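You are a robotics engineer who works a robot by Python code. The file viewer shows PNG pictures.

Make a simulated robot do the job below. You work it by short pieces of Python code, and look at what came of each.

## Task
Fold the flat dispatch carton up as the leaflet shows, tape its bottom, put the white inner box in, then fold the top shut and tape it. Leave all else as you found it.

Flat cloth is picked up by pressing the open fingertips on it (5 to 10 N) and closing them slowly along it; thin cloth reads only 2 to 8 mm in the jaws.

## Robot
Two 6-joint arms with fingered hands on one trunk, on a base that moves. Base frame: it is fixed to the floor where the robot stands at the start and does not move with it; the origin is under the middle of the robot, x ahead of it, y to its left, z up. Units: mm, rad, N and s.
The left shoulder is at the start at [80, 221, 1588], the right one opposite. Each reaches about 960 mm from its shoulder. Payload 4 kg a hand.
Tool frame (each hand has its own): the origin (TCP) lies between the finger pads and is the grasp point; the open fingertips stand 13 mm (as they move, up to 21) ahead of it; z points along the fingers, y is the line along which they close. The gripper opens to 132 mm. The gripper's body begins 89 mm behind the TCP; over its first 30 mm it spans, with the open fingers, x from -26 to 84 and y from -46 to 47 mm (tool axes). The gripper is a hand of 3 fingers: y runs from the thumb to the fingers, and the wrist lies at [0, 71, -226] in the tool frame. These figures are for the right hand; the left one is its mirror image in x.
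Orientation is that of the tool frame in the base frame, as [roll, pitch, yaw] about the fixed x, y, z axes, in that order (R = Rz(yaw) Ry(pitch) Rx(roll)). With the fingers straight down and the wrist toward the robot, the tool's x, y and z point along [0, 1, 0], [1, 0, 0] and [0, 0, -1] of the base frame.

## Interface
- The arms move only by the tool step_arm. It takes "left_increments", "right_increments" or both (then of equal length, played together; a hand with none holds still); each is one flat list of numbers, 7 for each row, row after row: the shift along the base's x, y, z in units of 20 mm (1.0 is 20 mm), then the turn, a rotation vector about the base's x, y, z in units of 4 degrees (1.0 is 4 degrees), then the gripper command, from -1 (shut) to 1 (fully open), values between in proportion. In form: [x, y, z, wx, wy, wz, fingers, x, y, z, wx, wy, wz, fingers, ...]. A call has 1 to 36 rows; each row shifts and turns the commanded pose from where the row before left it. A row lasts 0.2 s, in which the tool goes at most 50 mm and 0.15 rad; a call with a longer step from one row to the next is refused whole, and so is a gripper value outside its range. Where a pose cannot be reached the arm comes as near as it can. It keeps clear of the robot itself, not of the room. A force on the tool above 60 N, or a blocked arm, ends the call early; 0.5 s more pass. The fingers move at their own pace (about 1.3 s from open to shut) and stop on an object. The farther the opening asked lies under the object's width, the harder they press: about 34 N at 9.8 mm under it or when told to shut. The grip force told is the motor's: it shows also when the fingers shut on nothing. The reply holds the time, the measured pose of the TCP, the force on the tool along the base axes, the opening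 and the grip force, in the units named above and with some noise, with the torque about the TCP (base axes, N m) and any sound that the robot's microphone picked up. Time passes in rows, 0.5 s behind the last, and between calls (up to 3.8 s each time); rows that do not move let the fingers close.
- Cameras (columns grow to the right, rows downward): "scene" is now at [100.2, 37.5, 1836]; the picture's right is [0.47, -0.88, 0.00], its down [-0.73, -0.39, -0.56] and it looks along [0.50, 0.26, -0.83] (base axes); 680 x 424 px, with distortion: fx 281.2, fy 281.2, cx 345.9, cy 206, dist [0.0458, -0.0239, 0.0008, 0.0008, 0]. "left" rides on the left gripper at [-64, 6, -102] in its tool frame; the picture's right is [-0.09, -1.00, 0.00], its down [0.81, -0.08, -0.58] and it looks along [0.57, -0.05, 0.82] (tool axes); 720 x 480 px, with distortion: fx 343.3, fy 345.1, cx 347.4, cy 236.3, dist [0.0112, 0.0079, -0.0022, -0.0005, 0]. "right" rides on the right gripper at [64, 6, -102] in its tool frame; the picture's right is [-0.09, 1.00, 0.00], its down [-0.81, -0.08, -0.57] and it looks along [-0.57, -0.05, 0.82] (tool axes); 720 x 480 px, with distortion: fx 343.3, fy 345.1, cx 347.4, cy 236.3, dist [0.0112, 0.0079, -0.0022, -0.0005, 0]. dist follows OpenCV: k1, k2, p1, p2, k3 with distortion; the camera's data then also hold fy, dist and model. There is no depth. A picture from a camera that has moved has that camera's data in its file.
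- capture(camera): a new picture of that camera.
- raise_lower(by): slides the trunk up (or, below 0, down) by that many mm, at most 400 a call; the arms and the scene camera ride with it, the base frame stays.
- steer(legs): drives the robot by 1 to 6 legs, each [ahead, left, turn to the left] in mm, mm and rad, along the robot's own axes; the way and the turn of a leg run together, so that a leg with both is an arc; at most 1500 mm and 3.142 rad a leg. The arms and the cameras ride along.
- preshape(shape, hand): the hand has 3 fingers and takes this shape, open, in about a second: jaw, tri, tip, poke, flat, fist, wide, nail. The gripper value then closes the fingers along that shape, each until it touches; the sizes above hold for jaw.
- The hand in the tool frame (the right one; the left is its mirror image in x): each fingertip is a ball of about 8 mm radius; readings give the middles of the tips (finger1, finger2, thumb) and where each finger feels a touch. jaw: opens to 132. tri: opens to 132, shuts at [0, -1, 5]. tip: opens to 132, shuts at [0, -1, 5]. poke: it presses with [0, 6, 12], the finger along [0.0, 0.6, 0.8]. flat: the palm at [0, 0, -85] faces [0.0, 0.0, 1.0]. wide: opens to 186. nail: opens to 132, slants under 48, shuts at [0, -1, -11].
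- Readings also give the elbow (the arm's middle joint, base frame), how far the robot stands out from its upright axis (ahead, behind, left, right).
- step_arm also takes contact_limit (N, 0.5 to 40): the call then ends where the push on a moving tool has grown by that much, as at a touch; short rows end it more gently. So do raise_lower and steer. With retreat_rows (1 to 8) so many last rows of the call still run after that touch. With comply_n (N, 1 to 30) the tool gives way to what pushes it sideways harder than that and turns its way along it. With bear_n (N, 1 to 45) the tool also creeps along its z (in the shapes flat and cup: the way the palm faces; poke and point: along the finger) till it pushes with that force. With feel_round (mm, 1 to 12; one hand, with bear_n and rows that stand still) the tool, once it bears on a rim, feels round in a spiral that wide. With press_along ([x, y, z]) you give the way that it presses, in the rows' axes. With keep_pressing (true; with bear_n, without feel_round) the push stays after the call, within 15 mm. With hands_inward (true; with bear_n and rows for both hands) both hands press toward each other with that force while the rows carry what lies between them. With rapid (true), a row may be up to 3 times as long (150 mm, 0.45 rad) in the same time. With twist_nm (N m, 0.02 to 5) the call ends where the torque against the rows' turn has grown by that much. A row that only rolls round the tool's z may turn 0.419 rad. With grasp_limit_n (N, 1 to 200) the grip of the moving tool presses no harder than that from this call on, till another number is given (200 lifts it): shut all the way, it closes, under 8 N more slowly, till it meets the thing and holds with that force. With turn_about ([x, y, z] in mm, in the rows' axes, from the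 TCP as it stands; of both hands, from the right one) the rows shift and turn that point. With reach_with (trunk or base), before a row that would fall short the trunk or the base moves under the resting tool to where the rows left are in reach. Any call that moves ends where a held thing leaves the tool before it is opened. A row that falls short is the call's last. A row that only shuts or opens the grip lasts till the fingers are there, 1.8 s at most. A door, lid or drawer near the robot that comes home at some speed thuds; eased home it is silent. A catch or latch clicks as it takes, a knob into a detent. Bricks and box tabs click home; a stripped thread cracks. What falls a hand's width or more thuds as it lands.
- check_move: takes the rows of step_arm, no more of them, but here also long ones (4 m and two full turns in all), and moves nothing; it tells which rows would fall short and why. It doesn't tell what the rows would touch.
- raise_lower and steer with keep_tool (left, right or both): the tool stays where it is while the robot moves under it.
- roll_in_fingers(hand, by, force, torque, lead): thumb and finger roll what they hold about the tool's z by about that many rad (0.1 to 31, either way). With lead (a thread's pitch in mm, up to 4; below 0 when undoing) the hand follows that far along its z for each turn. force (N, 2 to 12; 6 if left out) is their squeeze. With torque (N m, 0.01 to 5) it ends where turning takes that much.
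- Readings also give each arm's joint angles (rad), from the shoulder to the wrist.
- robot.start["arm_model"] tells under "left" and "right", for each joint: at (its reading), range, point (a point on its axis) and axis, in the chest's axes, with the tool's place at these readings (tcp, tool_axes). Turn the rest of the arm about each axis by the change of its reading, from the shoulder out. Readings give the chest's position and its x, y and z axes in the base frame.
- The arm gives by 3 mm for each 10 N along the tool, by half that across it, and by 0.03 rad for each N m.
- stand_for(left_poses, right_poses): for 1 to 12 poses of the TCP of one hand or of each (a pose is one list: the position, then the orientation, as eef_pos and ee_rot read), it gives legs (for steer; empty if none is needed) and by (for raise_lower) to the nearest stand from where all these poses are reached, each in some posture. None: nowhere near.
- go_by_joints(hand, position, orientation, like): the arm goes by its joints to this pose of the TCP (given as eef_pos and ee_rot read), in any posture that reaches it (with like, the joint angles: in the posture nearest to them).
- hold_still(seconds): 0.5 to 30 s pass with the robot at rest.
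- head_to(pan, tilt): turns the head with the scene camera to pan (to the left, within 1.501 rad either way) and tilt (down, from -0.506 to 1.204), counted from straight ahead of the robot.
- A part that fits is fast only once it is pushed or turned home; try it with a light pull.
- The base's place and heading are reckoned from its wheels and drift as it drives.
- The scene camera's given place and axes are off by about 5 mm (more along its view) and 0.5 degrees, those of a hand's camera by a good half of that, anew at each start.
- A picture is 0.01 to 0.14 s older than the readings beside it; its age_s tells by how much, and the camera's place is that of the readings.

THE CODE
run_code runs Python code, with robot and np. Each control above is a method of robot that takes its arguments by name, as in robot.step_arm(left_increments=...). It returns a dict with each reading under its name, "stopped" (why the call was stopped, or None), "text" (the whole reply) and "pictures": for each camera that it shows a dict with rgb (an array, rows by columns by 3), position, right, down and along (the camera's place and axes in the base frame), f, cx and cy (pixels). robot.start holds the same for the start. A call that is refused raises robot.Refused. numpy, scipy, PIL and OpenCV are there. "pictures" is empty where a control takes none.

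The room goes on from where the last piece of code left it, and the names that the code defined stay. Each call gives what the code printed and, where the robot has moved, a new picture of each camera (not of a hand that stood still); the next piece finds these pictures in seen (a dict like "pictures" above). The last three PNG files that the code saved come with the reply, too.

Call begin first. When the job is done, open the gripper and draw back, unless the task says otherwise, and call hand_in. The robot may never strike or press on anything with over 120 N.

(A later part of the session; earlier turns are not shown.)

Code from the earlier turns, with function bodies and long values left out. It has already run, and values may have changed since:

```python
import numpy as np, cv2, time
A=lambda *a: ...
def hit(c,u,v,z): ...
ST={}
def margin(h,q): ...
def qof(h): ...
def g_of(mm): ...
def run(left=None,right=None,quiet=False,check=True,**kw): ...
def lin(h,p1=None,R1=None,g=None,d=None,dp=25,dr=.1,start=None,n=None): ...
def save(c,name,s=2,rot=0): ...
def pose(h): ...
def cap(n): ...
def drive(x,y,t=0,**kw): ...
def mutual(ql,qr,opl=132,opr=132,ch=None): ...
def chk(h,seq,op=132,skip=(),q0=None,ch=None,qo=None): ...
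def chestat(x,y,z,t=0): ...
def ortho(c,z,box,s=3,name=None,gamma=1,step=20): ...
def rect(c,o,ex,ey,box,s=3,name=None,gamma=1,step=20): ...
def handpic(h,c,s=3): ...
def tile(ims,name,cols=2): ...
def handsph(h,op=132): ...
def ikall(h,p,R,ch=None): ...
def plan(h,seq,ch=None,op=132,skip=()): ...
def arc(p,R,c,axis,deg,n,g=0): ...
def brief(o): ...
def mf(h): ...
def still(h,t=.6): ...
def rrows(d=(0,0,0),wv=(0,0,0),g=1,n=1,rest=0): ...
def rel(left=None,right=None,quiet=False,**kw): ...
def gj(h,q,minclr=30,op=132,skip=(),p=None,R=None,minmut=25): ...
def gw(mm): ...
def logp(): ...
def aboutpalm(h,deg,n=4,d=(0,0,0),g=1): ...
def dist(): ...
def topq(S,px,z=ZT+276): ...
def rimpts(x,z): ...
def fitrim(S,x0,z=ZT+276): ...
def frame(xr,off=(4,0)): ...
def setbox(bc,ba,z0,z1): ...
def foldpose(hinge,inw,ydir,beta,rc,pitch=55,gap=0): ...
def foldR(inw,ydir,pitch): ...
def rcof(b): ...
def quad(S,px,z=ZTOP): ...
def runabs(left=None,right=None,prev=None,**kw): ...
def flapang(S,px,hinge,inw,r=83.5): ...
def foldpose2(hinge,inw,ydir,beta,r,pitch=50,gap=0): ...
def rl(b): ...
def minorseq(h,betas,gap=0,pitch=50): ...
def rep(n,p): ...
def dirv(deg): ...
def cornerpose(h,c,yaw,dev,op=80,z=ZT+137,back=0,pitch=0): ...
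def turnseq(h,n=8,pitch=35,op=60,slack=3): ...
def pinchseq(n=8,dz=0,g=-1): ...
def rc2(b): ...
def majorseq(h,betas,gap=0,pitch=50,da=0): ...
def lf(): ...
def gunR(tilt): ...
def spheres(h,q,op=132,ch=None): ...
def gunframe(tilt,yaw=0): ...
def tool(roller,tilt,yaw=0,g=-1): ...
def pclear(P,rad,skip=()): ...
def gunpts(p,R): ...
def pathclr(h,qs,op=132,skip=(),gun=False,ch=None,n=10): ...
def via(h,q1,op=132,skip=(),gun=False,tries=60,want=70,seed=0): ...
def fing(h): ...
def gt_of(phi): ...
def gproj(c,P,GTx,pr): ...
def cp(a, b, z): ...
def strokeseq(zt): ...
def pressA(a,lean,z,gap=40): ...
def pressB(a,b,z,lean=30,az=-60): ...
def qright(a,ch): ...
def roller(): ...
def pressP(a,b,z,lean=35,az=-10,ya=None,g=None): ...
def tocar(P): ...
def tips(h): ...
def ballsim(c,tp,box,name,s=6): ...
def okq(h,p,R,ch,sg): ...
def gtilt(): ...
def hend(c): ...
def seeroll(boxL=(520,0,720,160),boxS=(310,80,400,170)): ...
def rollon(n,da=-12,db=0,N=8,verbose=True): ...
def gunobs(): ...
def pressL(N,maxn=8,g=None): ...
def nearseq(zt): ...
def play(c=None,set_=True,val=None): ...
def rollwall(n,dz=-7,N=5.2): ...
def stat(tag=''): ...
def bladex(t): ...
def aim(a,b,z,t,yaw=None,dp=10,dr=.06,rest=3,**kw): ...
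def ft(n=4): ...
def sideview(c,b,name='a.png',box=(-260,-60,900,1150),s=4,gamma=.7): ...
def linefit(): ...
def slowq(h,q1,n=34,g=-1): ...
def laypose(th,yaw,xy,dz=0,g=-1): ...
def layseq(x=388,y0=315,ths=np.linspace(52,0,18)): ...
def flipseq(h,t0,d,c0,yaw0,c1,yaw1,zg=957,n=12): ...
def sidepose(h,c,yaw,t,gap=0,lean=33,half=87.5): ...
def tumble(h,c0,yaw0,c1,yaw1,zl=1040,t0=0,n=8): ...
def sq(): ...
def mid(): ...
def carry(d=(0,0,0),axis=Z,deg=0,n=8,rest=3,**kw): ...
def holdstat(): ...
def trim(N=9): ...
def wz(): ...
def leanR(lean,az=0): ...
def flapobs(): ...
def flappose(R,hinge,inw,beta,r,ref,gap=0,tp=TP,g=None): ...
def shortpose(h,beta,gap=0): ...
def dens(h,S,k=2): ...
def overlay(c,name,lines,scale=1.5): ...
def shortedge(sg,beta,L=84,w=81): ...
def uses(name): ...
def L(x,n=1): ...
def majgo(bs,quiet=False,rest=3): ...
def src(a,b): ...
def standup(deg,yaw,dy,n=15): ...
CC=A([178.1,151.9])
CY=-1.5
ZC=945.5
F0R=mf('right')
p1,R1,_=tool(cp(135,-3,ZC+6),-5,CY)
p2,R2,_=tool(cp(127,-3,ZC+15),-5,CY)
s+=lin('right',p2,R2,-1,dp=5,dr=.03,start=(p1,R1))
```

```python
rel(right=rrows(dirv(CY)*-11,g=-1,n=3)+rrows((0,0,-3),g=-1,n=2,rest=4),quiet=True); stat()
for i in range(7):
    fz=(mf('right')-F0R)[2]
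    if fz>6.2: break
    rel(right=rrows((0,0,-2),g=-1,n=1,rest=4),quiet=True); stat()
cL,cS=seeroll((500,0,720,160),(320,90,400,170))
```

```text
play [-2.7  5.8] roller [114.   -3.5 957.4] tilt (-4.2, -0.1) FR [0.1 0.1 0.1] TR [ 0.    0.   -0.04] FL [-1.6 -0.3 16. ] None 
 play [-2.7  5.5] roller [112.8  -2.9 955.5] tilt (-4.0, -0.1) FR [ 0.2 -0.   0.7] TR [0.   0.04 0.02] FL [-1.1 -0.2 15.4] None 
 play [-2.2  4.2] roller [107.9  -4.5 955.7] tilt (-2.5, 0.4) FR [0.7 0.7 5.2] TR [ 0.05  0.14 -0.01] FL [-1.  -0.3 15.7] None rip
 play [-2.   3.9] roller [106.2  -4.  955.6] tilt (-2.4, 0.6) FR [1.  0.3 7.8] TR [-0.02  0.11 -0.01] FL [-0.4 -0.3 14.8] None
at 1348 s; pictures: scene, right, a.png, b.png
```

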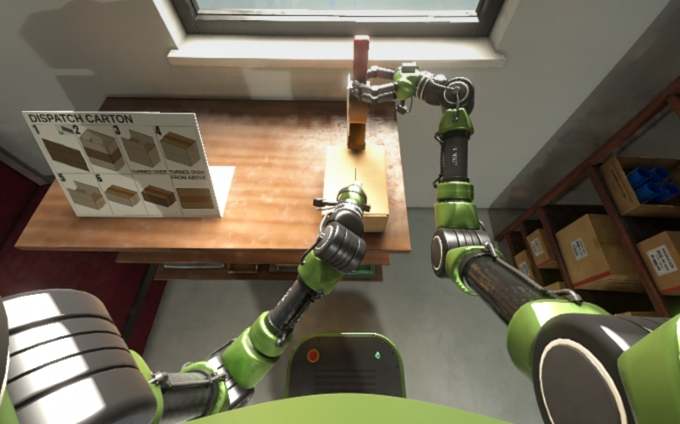

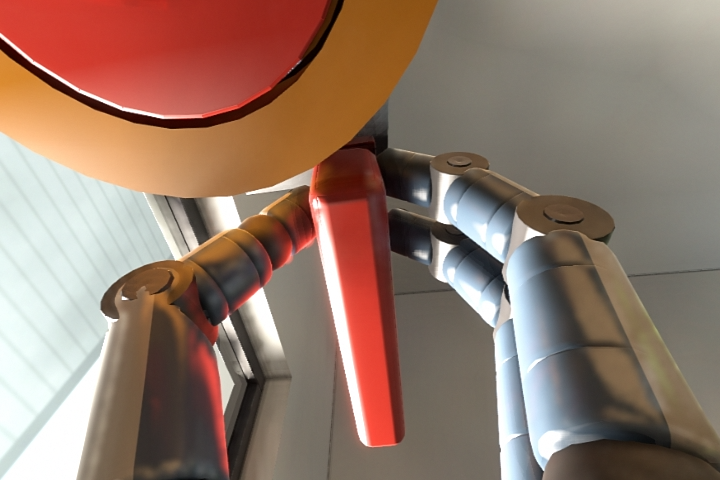

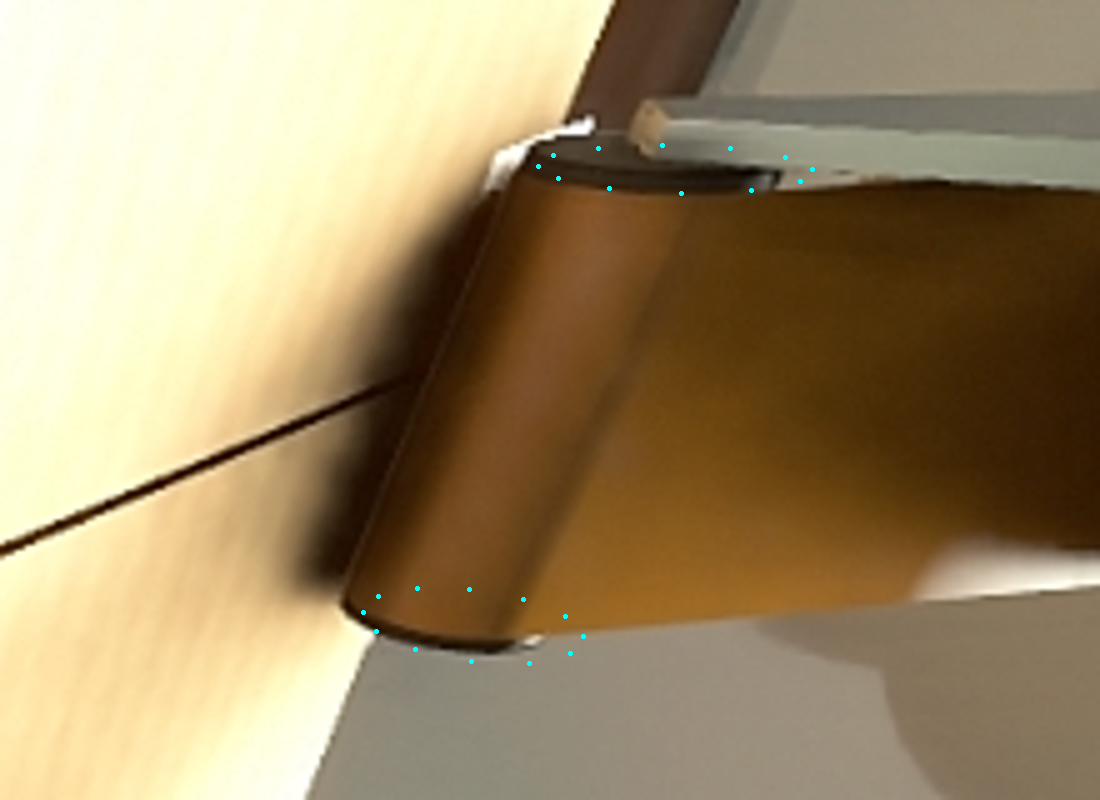

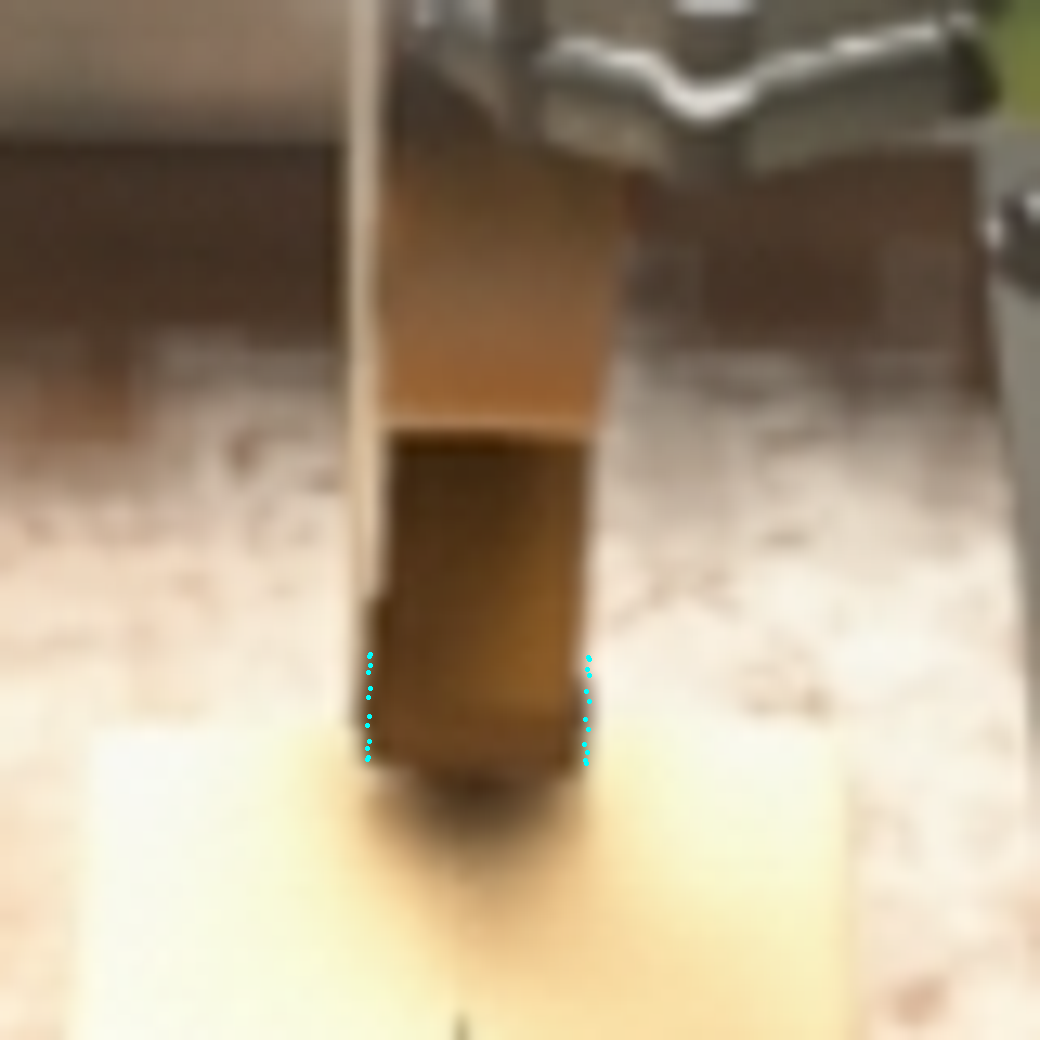

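```python
rollon(4,db=.7)
cL,cS=seeroll((400,0,720,220),(320,100,400,180))
```

```text
play [-1.7  3.9] roller [ 95.8  -4.1 954.8] tilt (-2.5, 0.9) FR [ 0.8 -0.2  8.6] TR [-0.    0.08  0.04] FL [-0.6  0.2 15.6] None 
 play [-1.7  3.9] roller [ 84.6  -3.7 955.2] tilt (-2.4, 0.8) FR [ 1.1 -0.1  8.4] TR [0.01 0.07 0.02] FL [-0.6  0.2 15.3] None rip
 play [-1.7  3.9] roller [ 71.7  -3.9 955.5] tilt (-2.4, 0.8) FR [ 0.9 -0.1  8. ] TR [0.03 0.11 0.02] FL [-0.7  0.1 15.5] None rip
 play [-1.7  3.7] roller [ 58.4  -2.9 956.7] tilt (-2.1, 0.8) FR [ 1.  -0.   9.1] TR [0.   0.09 0.01] FL [-0.8 -0.1 15.5] None
at 1355 s; pictures: scene, right, a.png, b.png
```

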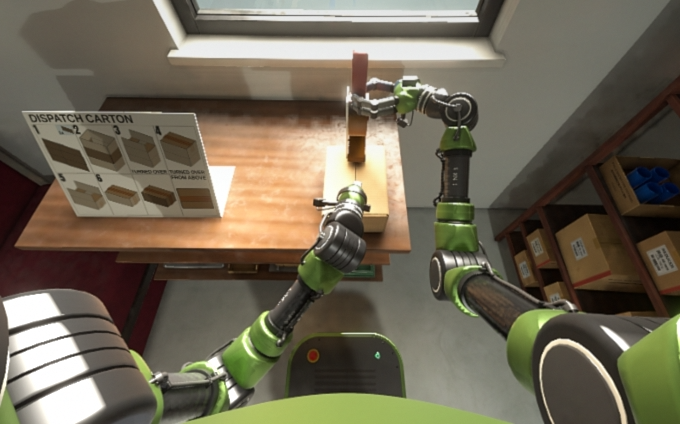

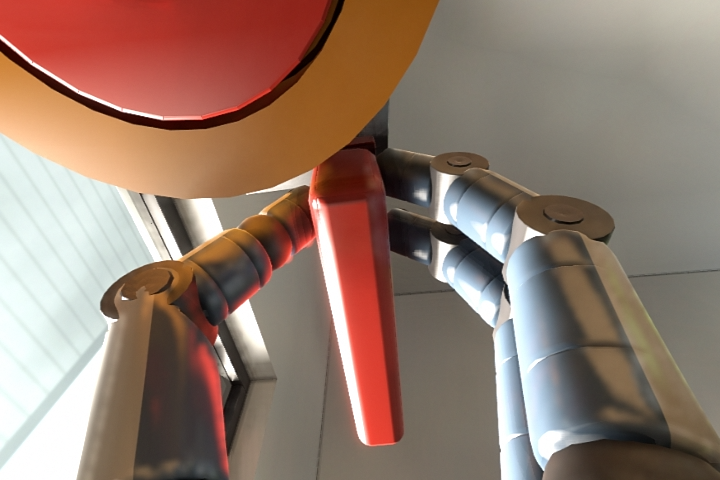

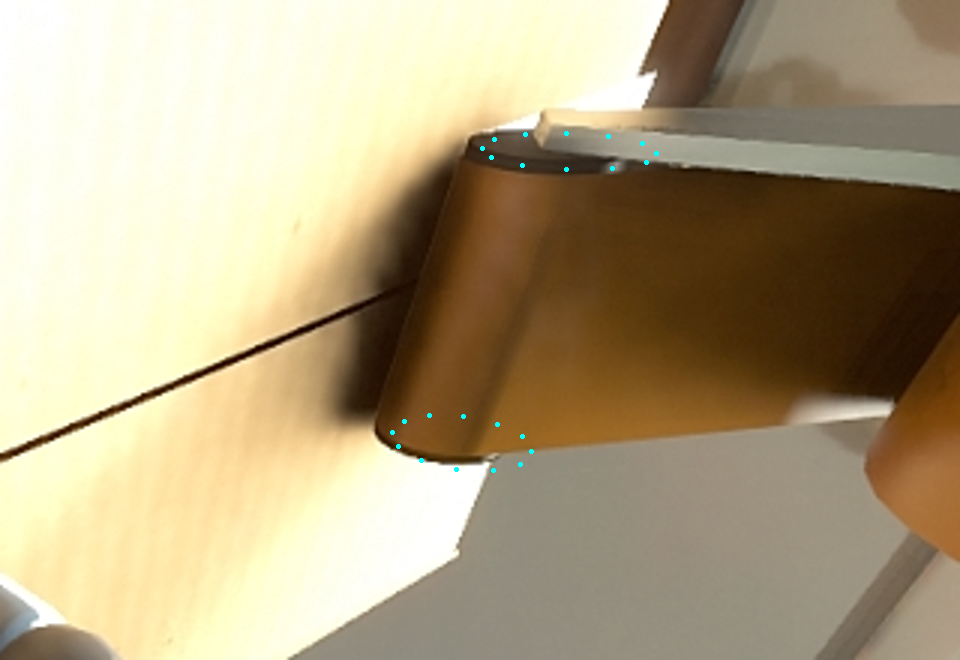

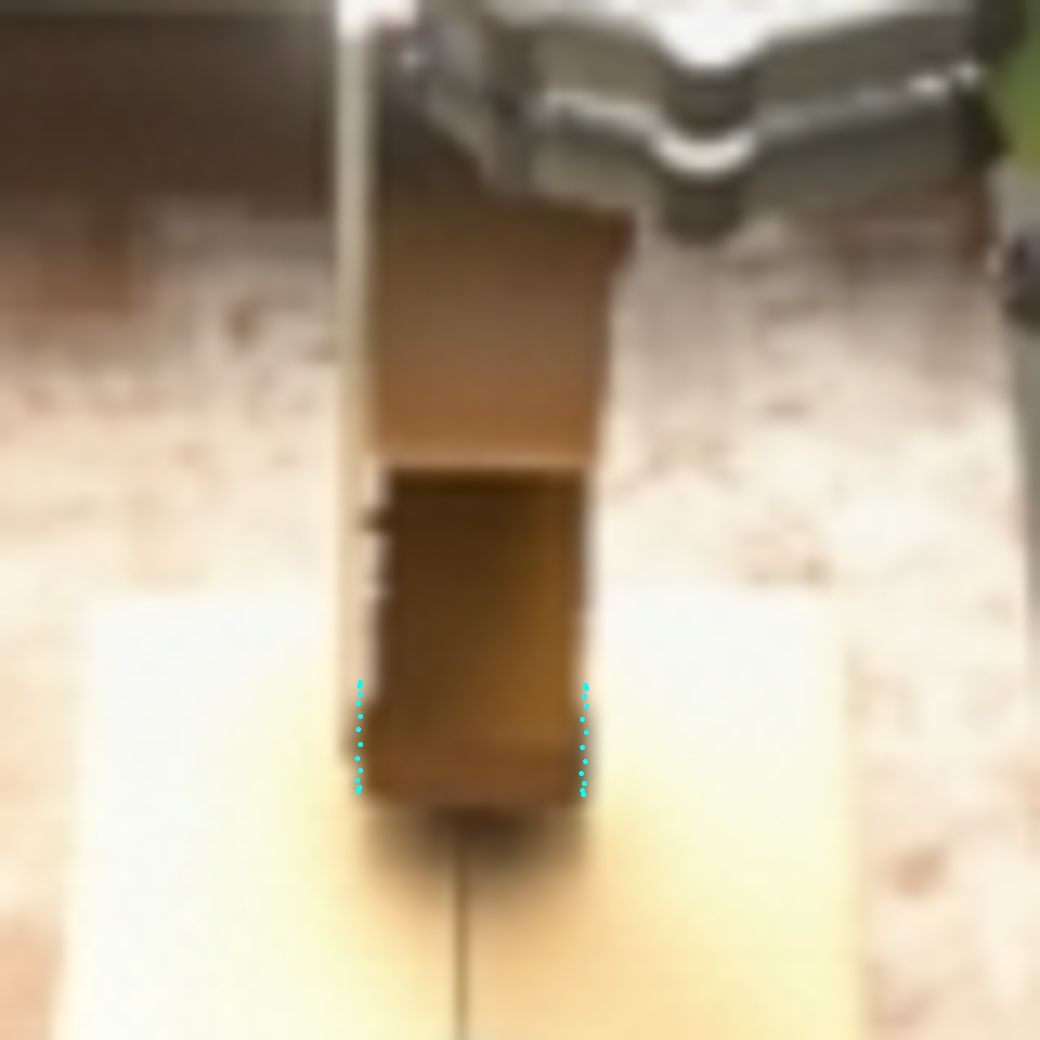

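```python
rollon(3,da=-13,db=.8,N=8.5); rollon(3,da=-14,db=0.2,N=8.5)
cL,cS=seeroll((300,0,720,300),(320,115,400,195))
print(mutual(qof('left'),qof('right'),8,20))
```

```text
play [-1.7  3.7] roller [ 45.7  -2.4 955.3] tilt (-2.1, 0.9) FR [ 0.7 -0.2  7. ] TR [0.   0.04 0.01] FL [-0.8  0.3 15.1] None rip
 play [-2.   3.7] roller [ 33.1  -0.3 955.4] tilt (-2.1, 0.5) FR [1.2 0.  9.2] TR [ 0.02  0.12 -0.01] FL [-0.5 -0.3 15.1] None rip
 play [-1.7  3.7] roller [ 19.1  -1.5 955.2] tilt (-2.1, 0.9) FR [ 0.8 -0.2  7. ] TR [0.02 0.05 0.02] FL [-0.8  0.4 15.3] None 
 play [-2.   3.4] roller [  4.5  -1.5 955.2] tilt (-1.9, 0.7) FR [ 1.  -0.2  7.9] TR [0.01 0.11 0.  ] FL [-1.4 -0.  15.6] None rip
 play [-1.7  3.4] roller [-10.6  -0.7 954.6] tilt (-1.9, 0.8) FR [ 0.9 -0.   7.8] TR [ 0.01  0.09 -0.01] FL [-1.8 -0.2 15.5] None rip
 play [-1.7  3.2] roller [-24.7   0.3 956.5] tilt (-1.6, 0.8) FR [1.1 0.1 9. ] TR [-0.01  0.1   0.01] FL [-1.7 -0.2 15.2] None 
(93, 13, 2)
at 1366 s; pictures: scene, right, a.png, b.png
```

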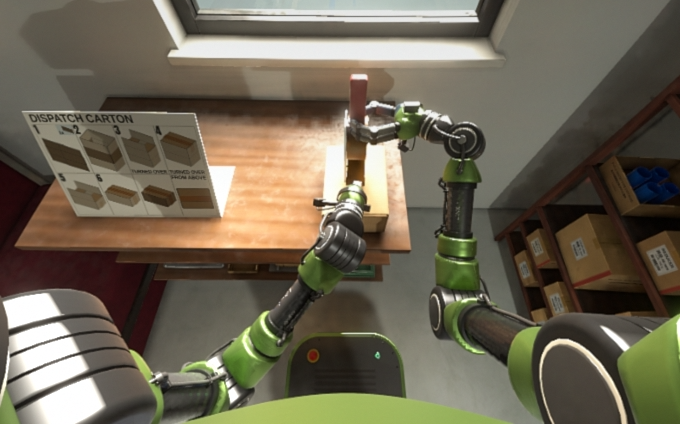

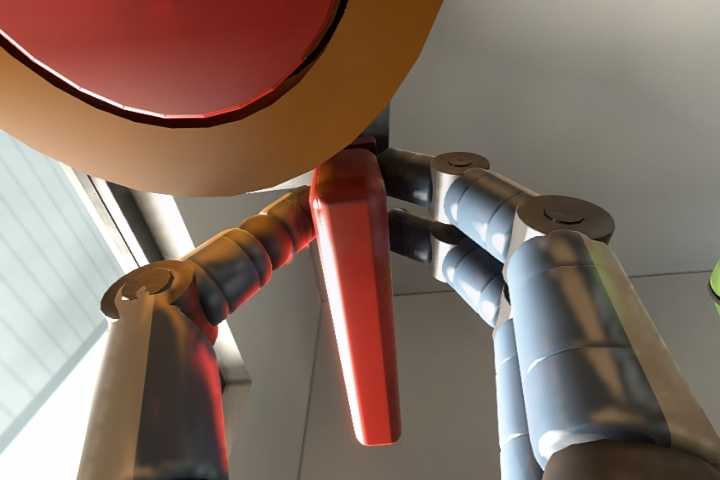

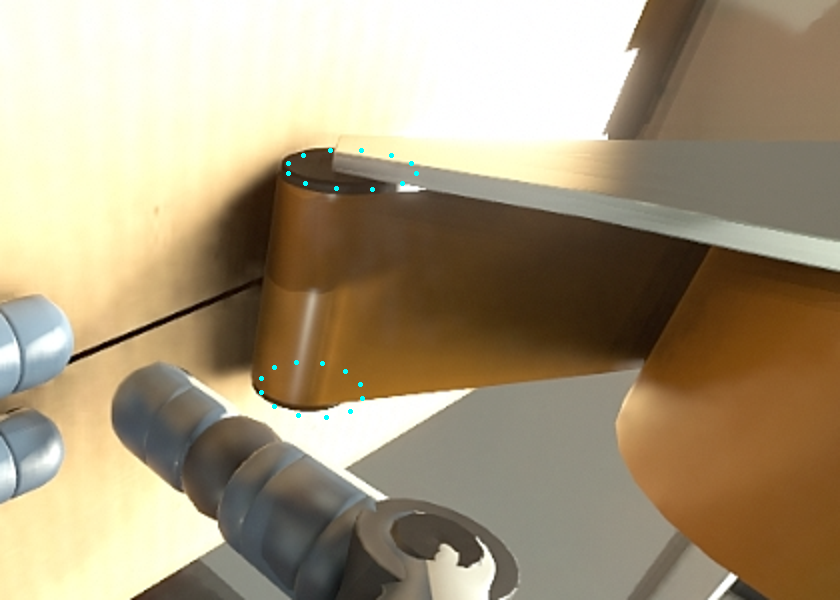

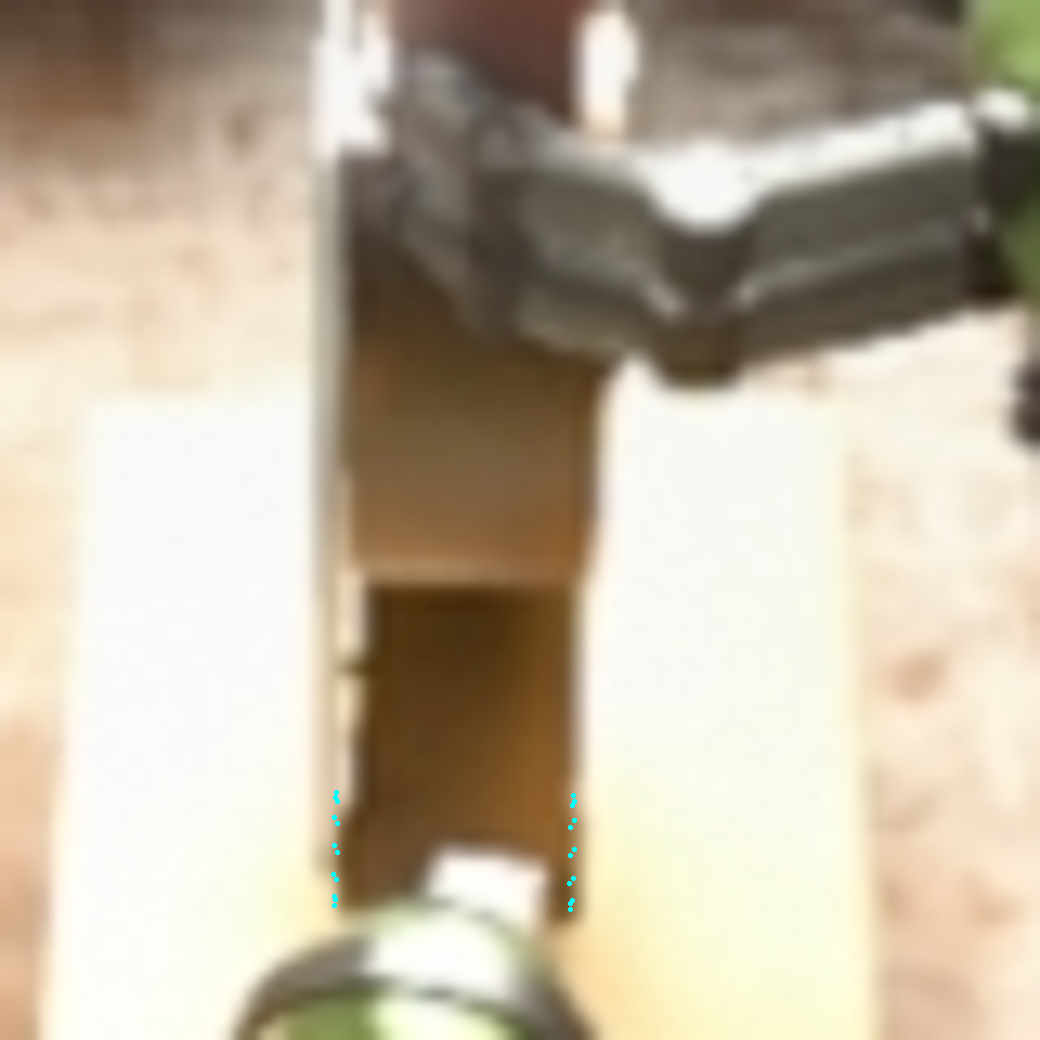

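```python
gunobs(); setbox(A([CC[0],CC[1],0]),dirv(CY),838,ZC)
rel(right=rrows((0,0,.8),g=-1,n=1,rest=3),quiet=True); stat()
rel(left=rrows((0,0,8),g=g_of(8),n=4,rest=1)+rrows(dirv(CY)*-10+A([0,0,25]),g=g_of(8),n=3,rest=3),right=rrows(g=-1,n=1),quiet=True); stat()
cL=cap('left'); save(cL,'a.png')
w1=pressP(-80,130,ZC+50,35,-35,180); w2=pressP(40,125,ZC+50,40,-65,180)
s=lin('left',*w1); s+=lin('left',*w2,start=w1[:2]); print(chk('left',s,op=8))
```

```text
play [-1.7  3.2] roller [-24.6   0.3 956.5] tilt (-1.6, 0.8) FR [ 1.2 -0.2  9.1] TR [0.03 0.11 0.01] FL [-1.   0.3 15.1] None 
 play [-1.7  3.2] roller [-23.7  -1.  955.6] tilt (-1.5, 0.8) FR [ 1.1 -0.1  9.1] TR [0.02 0.12 0.  ] FL [-0.   0.   0.1] None 
{'err': np.float64(0.0), 'mar': 0.12, 'clr': (26, 'carton', 4), 'mut': (84, 10, 1), 'q': [0.02, 0.22, 0.0, 1.99, 0.42, -1.18, -2.77]}
at 1371 s; pictures: scene, left, a.png
```

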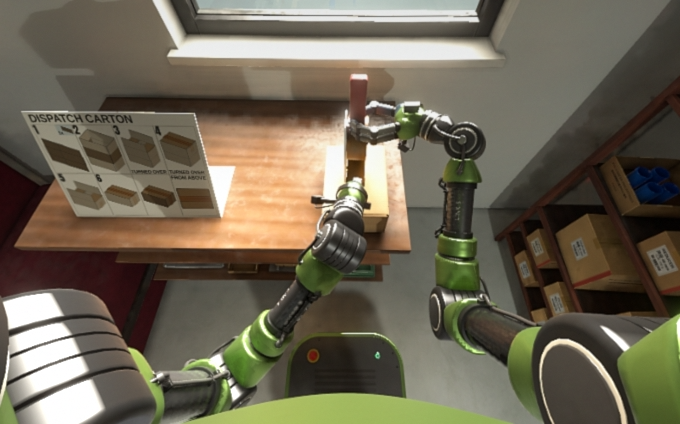

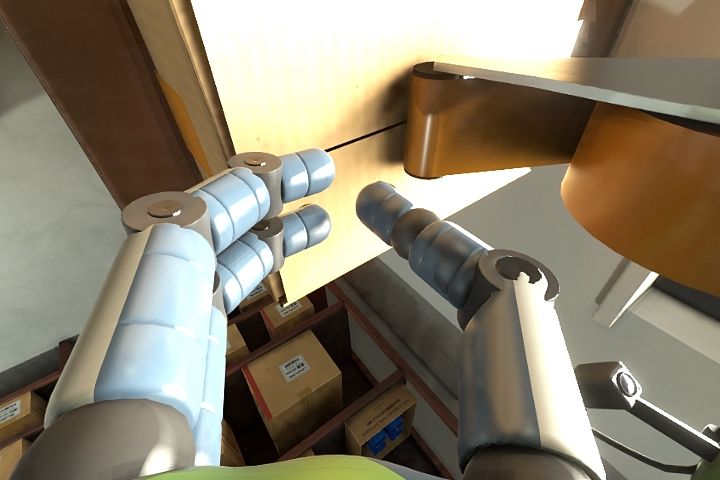

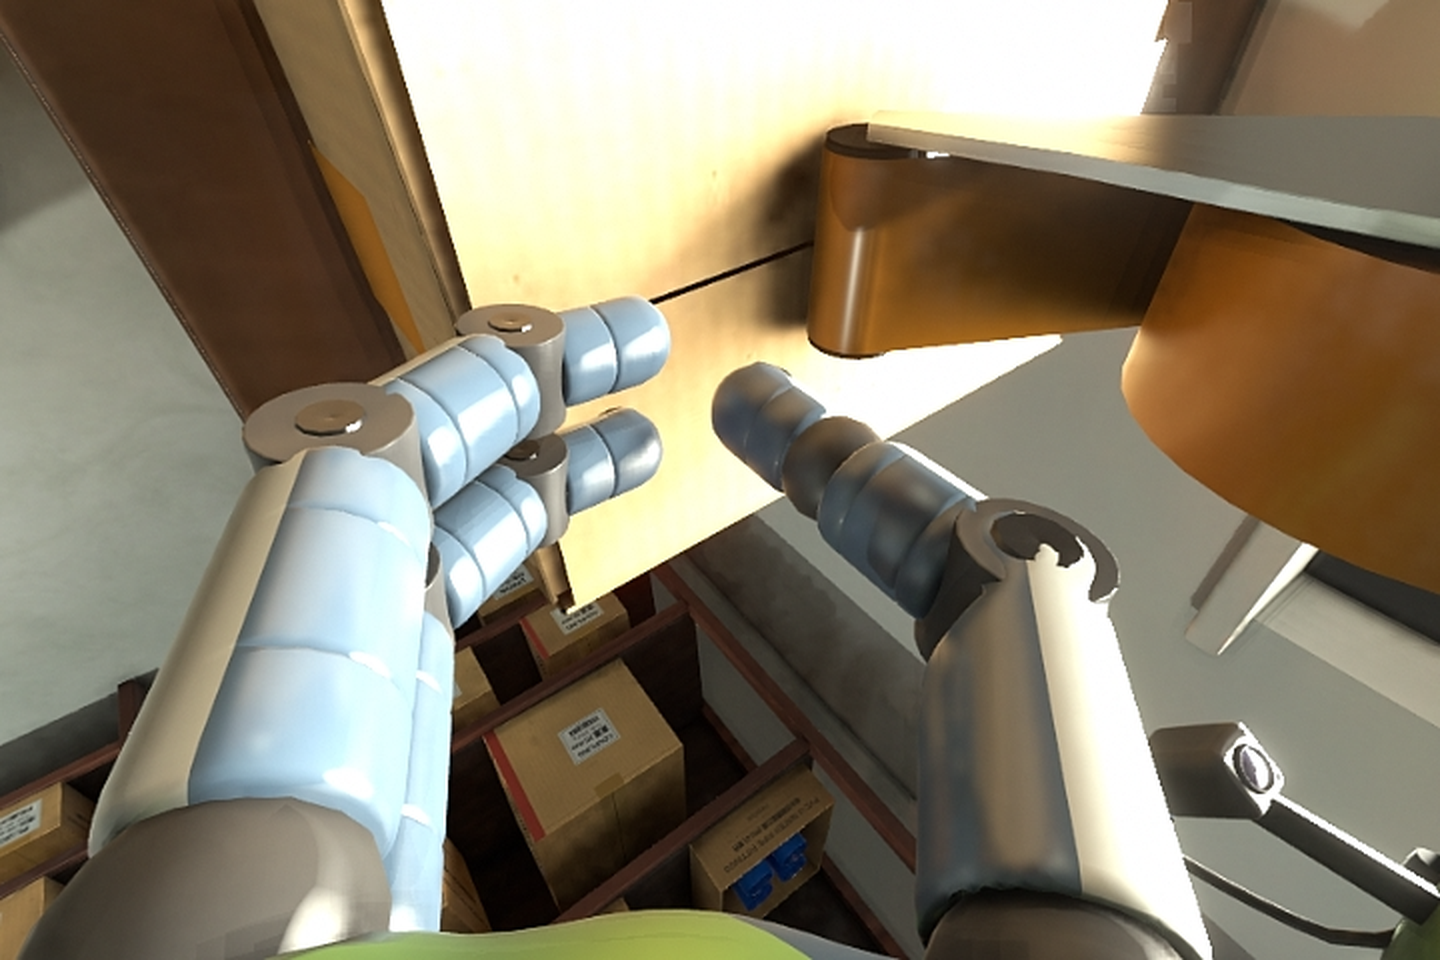

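```python
run(left=s+[s[-1]]*2,quiet=True); stat()
rollon(4,da=-13,N=7.5)
cL=cap('left'); save(cL,'a.png',rot=2)
gunobs()
w=pressP(85,36,ZC+7.5+12,40,-75,180); s=lin('left',*w); print(chk('left',s,op=8,skip=('carton',)))
```

```text
play [-1.7  2.9] roller [-25.   -1.3 955.8] tilt (-1.2, 0.9) FR [ 0.7 -0.5  8. ] TR [0.01 0.14 0.03] FL [ 0.4 -0.3 -0.4] None rip
 play [-2.   2.6] roller [-37.   -0.1 954.8] tilt (-1.0, 0.7) FR [0.9 0.3 7.4] TR [-0.01  0.12  0.04] FL [0.1 0.1 0.2] None 
 play [-2.   2.4] roller [-52.4  -0.2 954.3] tilt (-0.7, 0.7) FR [0.  0.2 6.6] TR [-0.03  0.15  0.03] FL [-0.1 -0.2  0.2] None rip
 play [-2.2  2.6] roller [-64.2   0.9 956. ] tilt (-1.0, 0.4) FR [ 0.1 -0.   5.3] TR [-0.04  0.1   0.01] FL [-0.4  0.1  0.2] None 
 play [-2.   2.1] roller [-80.4   0.1 955.5] tilt (-0.3, 0.6) FR [ 0.4 -0.4  6.9] TR [-0.    0.17  0.02] FL [0.1 0.2 0.3] None rip
{'err': np.float64(0.0), 'mar': 0.25, 'clr': (18, 'gunA', 1), 'mut': (102, 19, 8), 'q': [-0.14, 0.36, 0.0, 1.7, 0.37, -1.08, -2.7]}
at 1379 s; pictures: scene, right, left, a.png
```

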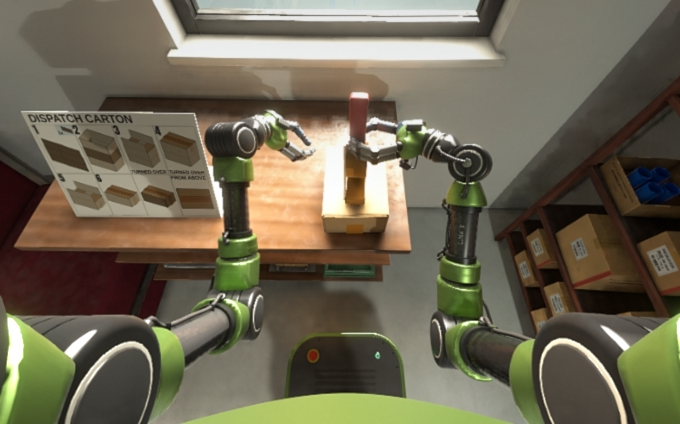

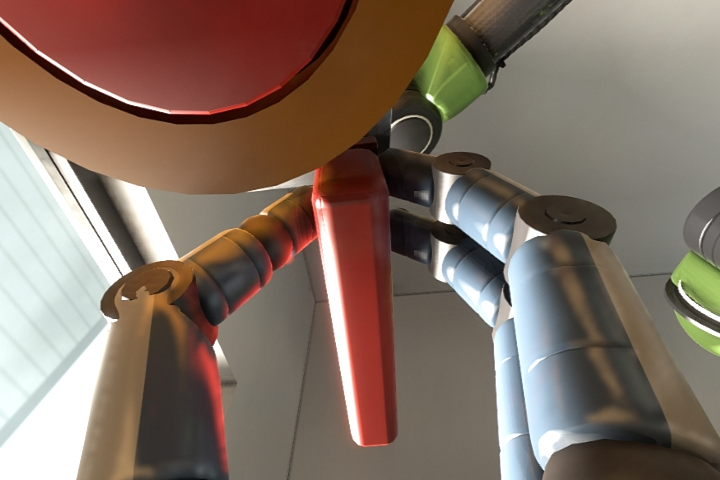

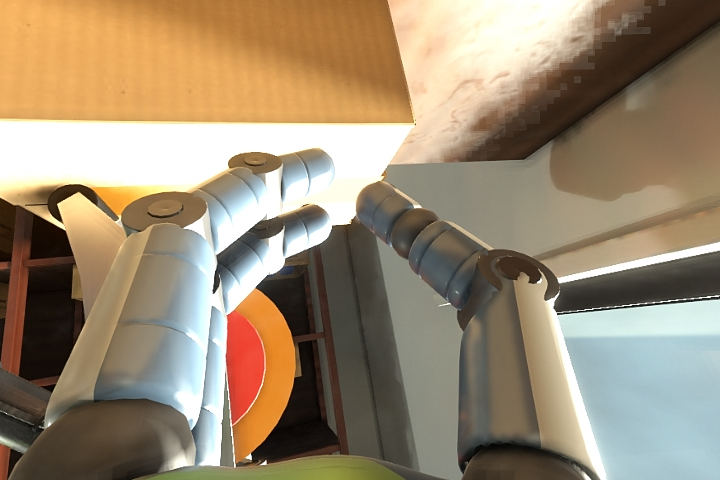

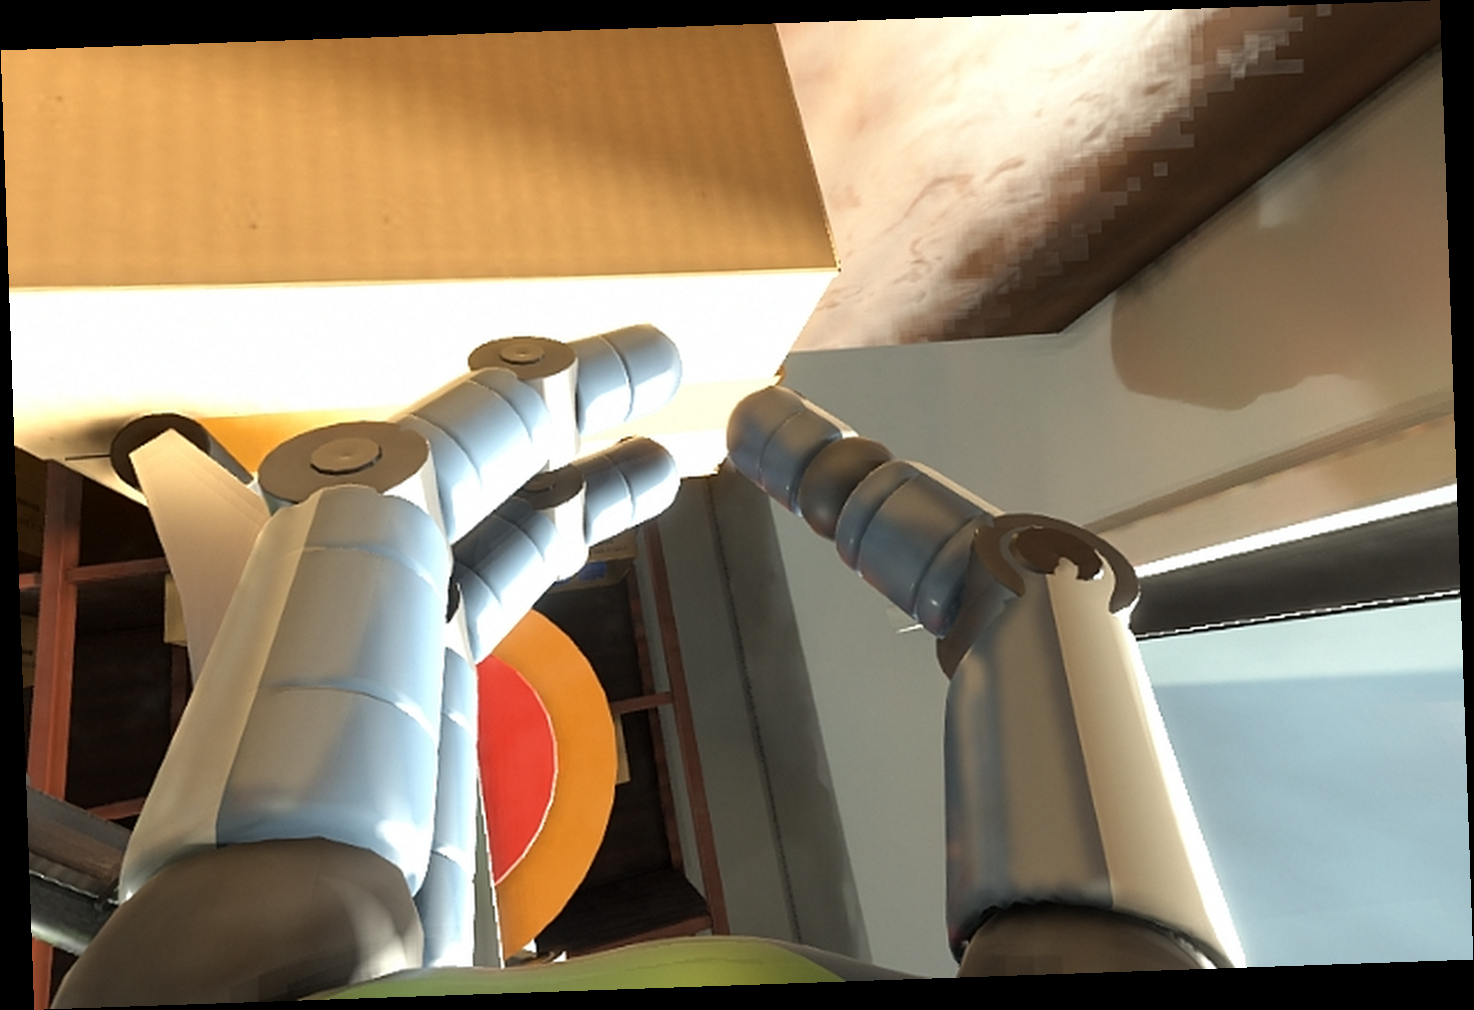

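```python
HLn=120
def nearseq(zt):
    s=[tool(cp(-HLn+4,0,zt+12),t,CY) for t in (0,-15,-30)]
    s+=[tool(cp(-HLn-12*np.sin(np.radians(-t)),0,zt-3+12*np.cos(np.radians(-t))),t,CY) for t in (-45,-60,-75,-90)]
    s+=[tool(cp(-HLn-12,0,zt-45),-90,CY)]+[tool(cp(-HLn-18,0,zt-62),t,CY) for t in (-70,-50,-35)]
    return s
print(ST['stands out'])
for b_ in [(-391,180),(-460,150),(-490,140),(-490,180),(-510,140)]:
    for cz in (1350,1390):
        ch=chestat(*b_,cz)
        o=[d for d in plan('right',nearseq(ZC),ch,op=20,skip=('carton','gunA','gunB')) if d['q0'][5]>0]
        ql=okq('left',*w[:2],ch,-1)
        print(b_,cz,[(d['mar'],d['sing'],d['clr'][:2]) for d in o[:1]],None if ql is None else (np.round(ql,2),round(margin('left',ql),2)))
print([np.round(gunpts(s_[0],s_[1])[-1]) for s_ in nearseq(ZC)[5:8]])
```

```text
[670.0, 290.0, 293.0, 308.0]
(-391, 180) 1350 [(0.19, 0.94, (109, 'table'))] (array([-0.16,  0.36,  0.  ,  1.7 ,  0.35, -1.08, -2.69]), 0.31)
(-391, 180) 1390 [(0.15, 0.94, (109, 'table'))] (array([-0.16,  0.33,  0.  ,  1.63,  0.38, -0.98, -2.73]), 0.27)
(-460, 150) 1350 [(0.33, 0.84, (109, 'table'))] (array([-0.08,  0.53,  0.  ,  1.43,  0.44, -1.01, -2.8 ]), 0.2)
(-460, 150) 1390 [(0.32, 0.83, (109, 'table'))] (array([-0.08,  0.5 ,  0.  ,  1.36,  0.48, -0.92, -2.86]), 0.14)
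(-490, 140) 1350 [(0.41, 0.81, (109, 'table'))] (array([-0.06,  0.61,  0.  ,  1.29,  0.48, -0.97, -2.86]), 0.15)
(-490, 140) 1390 [(0.36, 0.8, (109, 'table'))] (array([-0.06,  0.59,  0.  ,  1.21,  0.52, -0.88, -2.92]), 0.09)
(-490, 180) 1350 [(0.32, 0.91, (109, 'table'))] (array([-0.13,  0.62,  0.  ,  1.27,  0.42, -0.93, -2.79]), 0.21)
(-490, 180) 1390 [(0.24, 0.91, (109, 'table'))] (array([-0.13,  0.6 ,  0.  ,  1.19,  0.46, -0.84, -2.84]), 0.16)
(-510, 140) 1350 [(0.44, 0.81, (109, 'table'))] (array([-0.06,  0.67,  0.  ,  1.19,  0.5 , -0.93, -2.88]), 0.12)
(-510, 140) 1390 [(0.36, 0.81, (109, 'table'))] (array([-0.06,  0.66,  0.  ,  1.1 ,  0.54, -0.84, -2.95]), 0.05)
[array([-210.,  162., 1051.]), array([-229.,  163.,  978.]), array([-229.,  163.,  936.])]
at 1379 s; pictures: none, as the robot has not moved
```

```python
rel(right=rrows((0,0,1.5),g=-1,n=1,rest=3),quiet=True); stat()
pL0=pose('left'); pR0=pose('right')
drive(-487,163,keep_tool='both')
still('left',.6); stat(); print(pose('left')[0]-pL0[0],pose('right')[0]-pR0[0])
gunobs()
w=pressP(88,36,ZC+7.5+12,40,-75,180); s=lin('left',*w); print(chk('left',s,op=8,skip=('carton',)))
run(left=s+[s[-1]]*3,quiet=True); print(tocar(tips('left')),mf('left'))
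pressL(10); stat()
cL,cS=seeroll((0,100,360,340),(320,130,400,210))
```

```text
play [-2.   2.1] roller [-80.4  -0.  955.6] tilt (-0.3, 0.6) FR [ 0.6 -0.5  4.9] TR [-0.02  0.19  0.04] FL [-0.2  0.   0.1] None 
base (array([-487.152,  160.139]), 0.0020000000000000018) None
 play [-2.2  1.8] roller [-81.2   1.1 954.9] tilt (-0.1, 0.4) FR [ 0.2 -0.   2.9] TR [0.   0.13 0.03] FL [ 0.1  0.4 -0.2] None rip
[ 1.04   0.786 -2.8  ] [-0.2    0.608 -0.9  ]
{'err': np.float64(0.0), 'mar': 0.16, 'clr': (19, 'gunA', 2), 'mut': (101, 19, 8), 'q': [-0.09, 0.62, 0.0, 1.28, 0.45, -0.95, -2.82]}
[[ 87.5  44.2 964.3]
 [ 88.5  25.9 980.2]
 [112.8  39.  975.9]] [-0.131 -0.037 -0.11 ]
-4 [-0.  -0.3 -0.1] [962.3 978.2 973.9]
-4 [-0.4  0.1 -0.1] [957.7 973.6 969.3]
-4 [-0.   0.1 -0.2] [953.3 969.2 964.9]
-4 [-1.1 -1.   4.5] [953.3 969.2 964.9]
-3.0 [-3.4 -0.4  9.6] [953.1 969.  964.7]
 play [-2.2  1.8] roller [-81.8   0.9 955. ] tilt (-0.2, 0.3) FR [0.  0.1 2.4] TR [0.   0.12 0.04] FL [-3.4 -0.4  9.6] None
at 1391 s; pictures: scene, left, a.png, b.png
```

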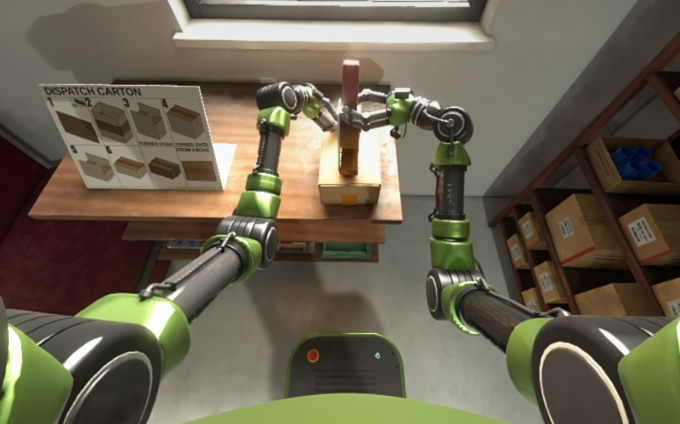

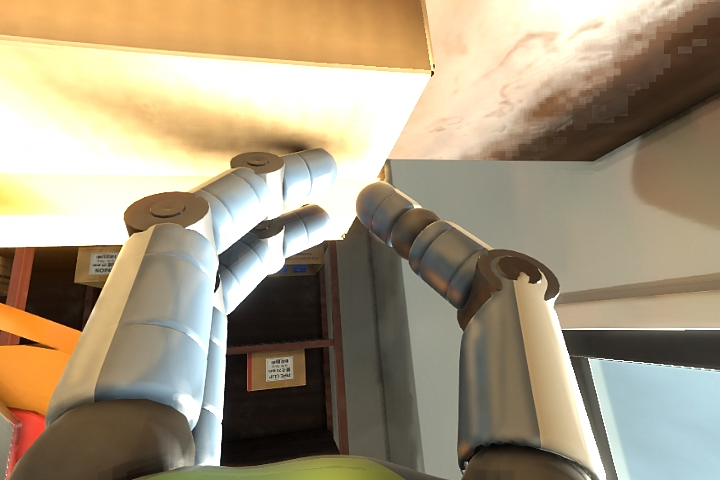

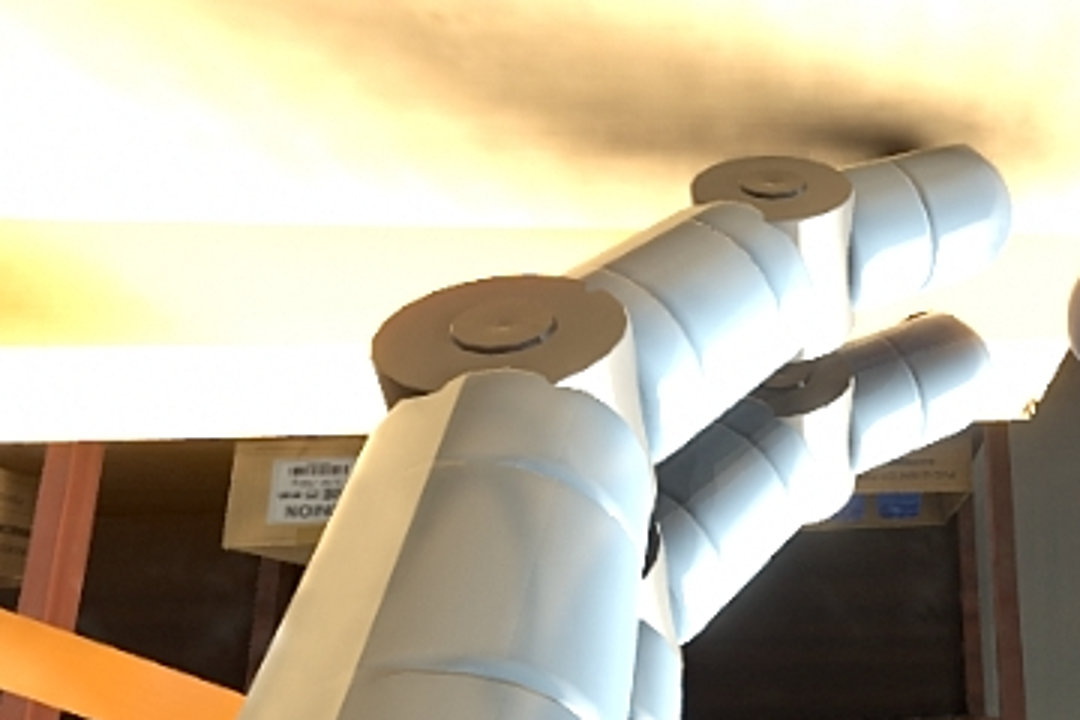

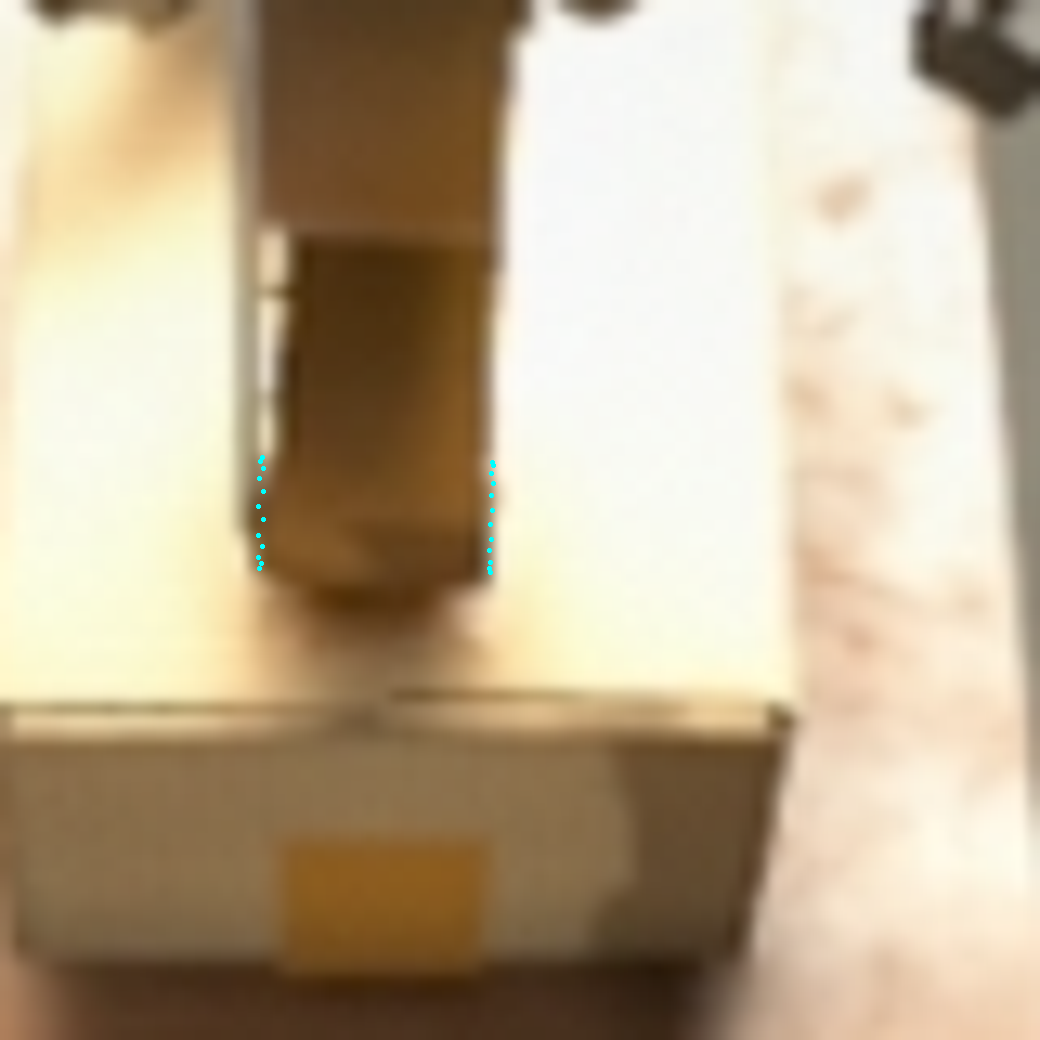

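```python
print('wall top',tocar(hit(cS,349.5,186.3,940)),'flap end',tocar(hit(cS,345,184,945.5)),tocar(hit(cS,360,183,945.5)),'foot',tocar(hit(cS,365,203.5,838)),'corner',tocar(hit(cS,380.5,185,941)))
print('far corner by left cam',tocar(hit(cL,433,72,943)))
rel(right=rrows((0,0,-2.5),g=-1,n=1,rest=3),quiet=True); stat()
rollon(3,da=-10,db=-.7,N=7.5)
cL,cS=seeroll((0,100,360,340),(320,130,400,210))
```

```text
wall top [[-129.7   -3.3  940. ]] flap end [[-126.1    9.3  945.5]] [[-121.6  -32.3  945.5]] foot [[-124.5  -52.5  838. ]] corner [[-123.7  -89.5  941. ]]
far corner by left cam [[114.7  86.  943. ]]
 play [-2.2  1.8] roller [-82.2   1.8 953.4] tilt (-0.3, 0.3) FR [1.1 0.  6.3] TR [-0.01  0.12  0.03] FL [-3.5 -0.2 10.3] None rip
 play [-2.   1.3] roller [-91.9  -0.9 956.3] tilt (0.4, 0.5) FR [0.7 0.4 8.3] TR [-0.02  0.19 -0.01] FL [-1.7 -0.5  9.1] None 
 play [-2.   1.6] roller [-101.8   -0.1  955.6] tilt (0.1, 0.6) FR [1.  0.3 6.8] TR [-0.01  0.1   0.01] FL [-1.7 -0.2  9.9] None 
 play [-2.   1.3] roller [-112.    -2.5  955.4] tilt (0.4, 0.6) FR [ 1.  -0.   6.5] TR [0.01 0.11 0.  ] FL [-0.8 -0.3  8.7] None rip
at 1397 s; pictures: scene, right, a.png, b.png
```

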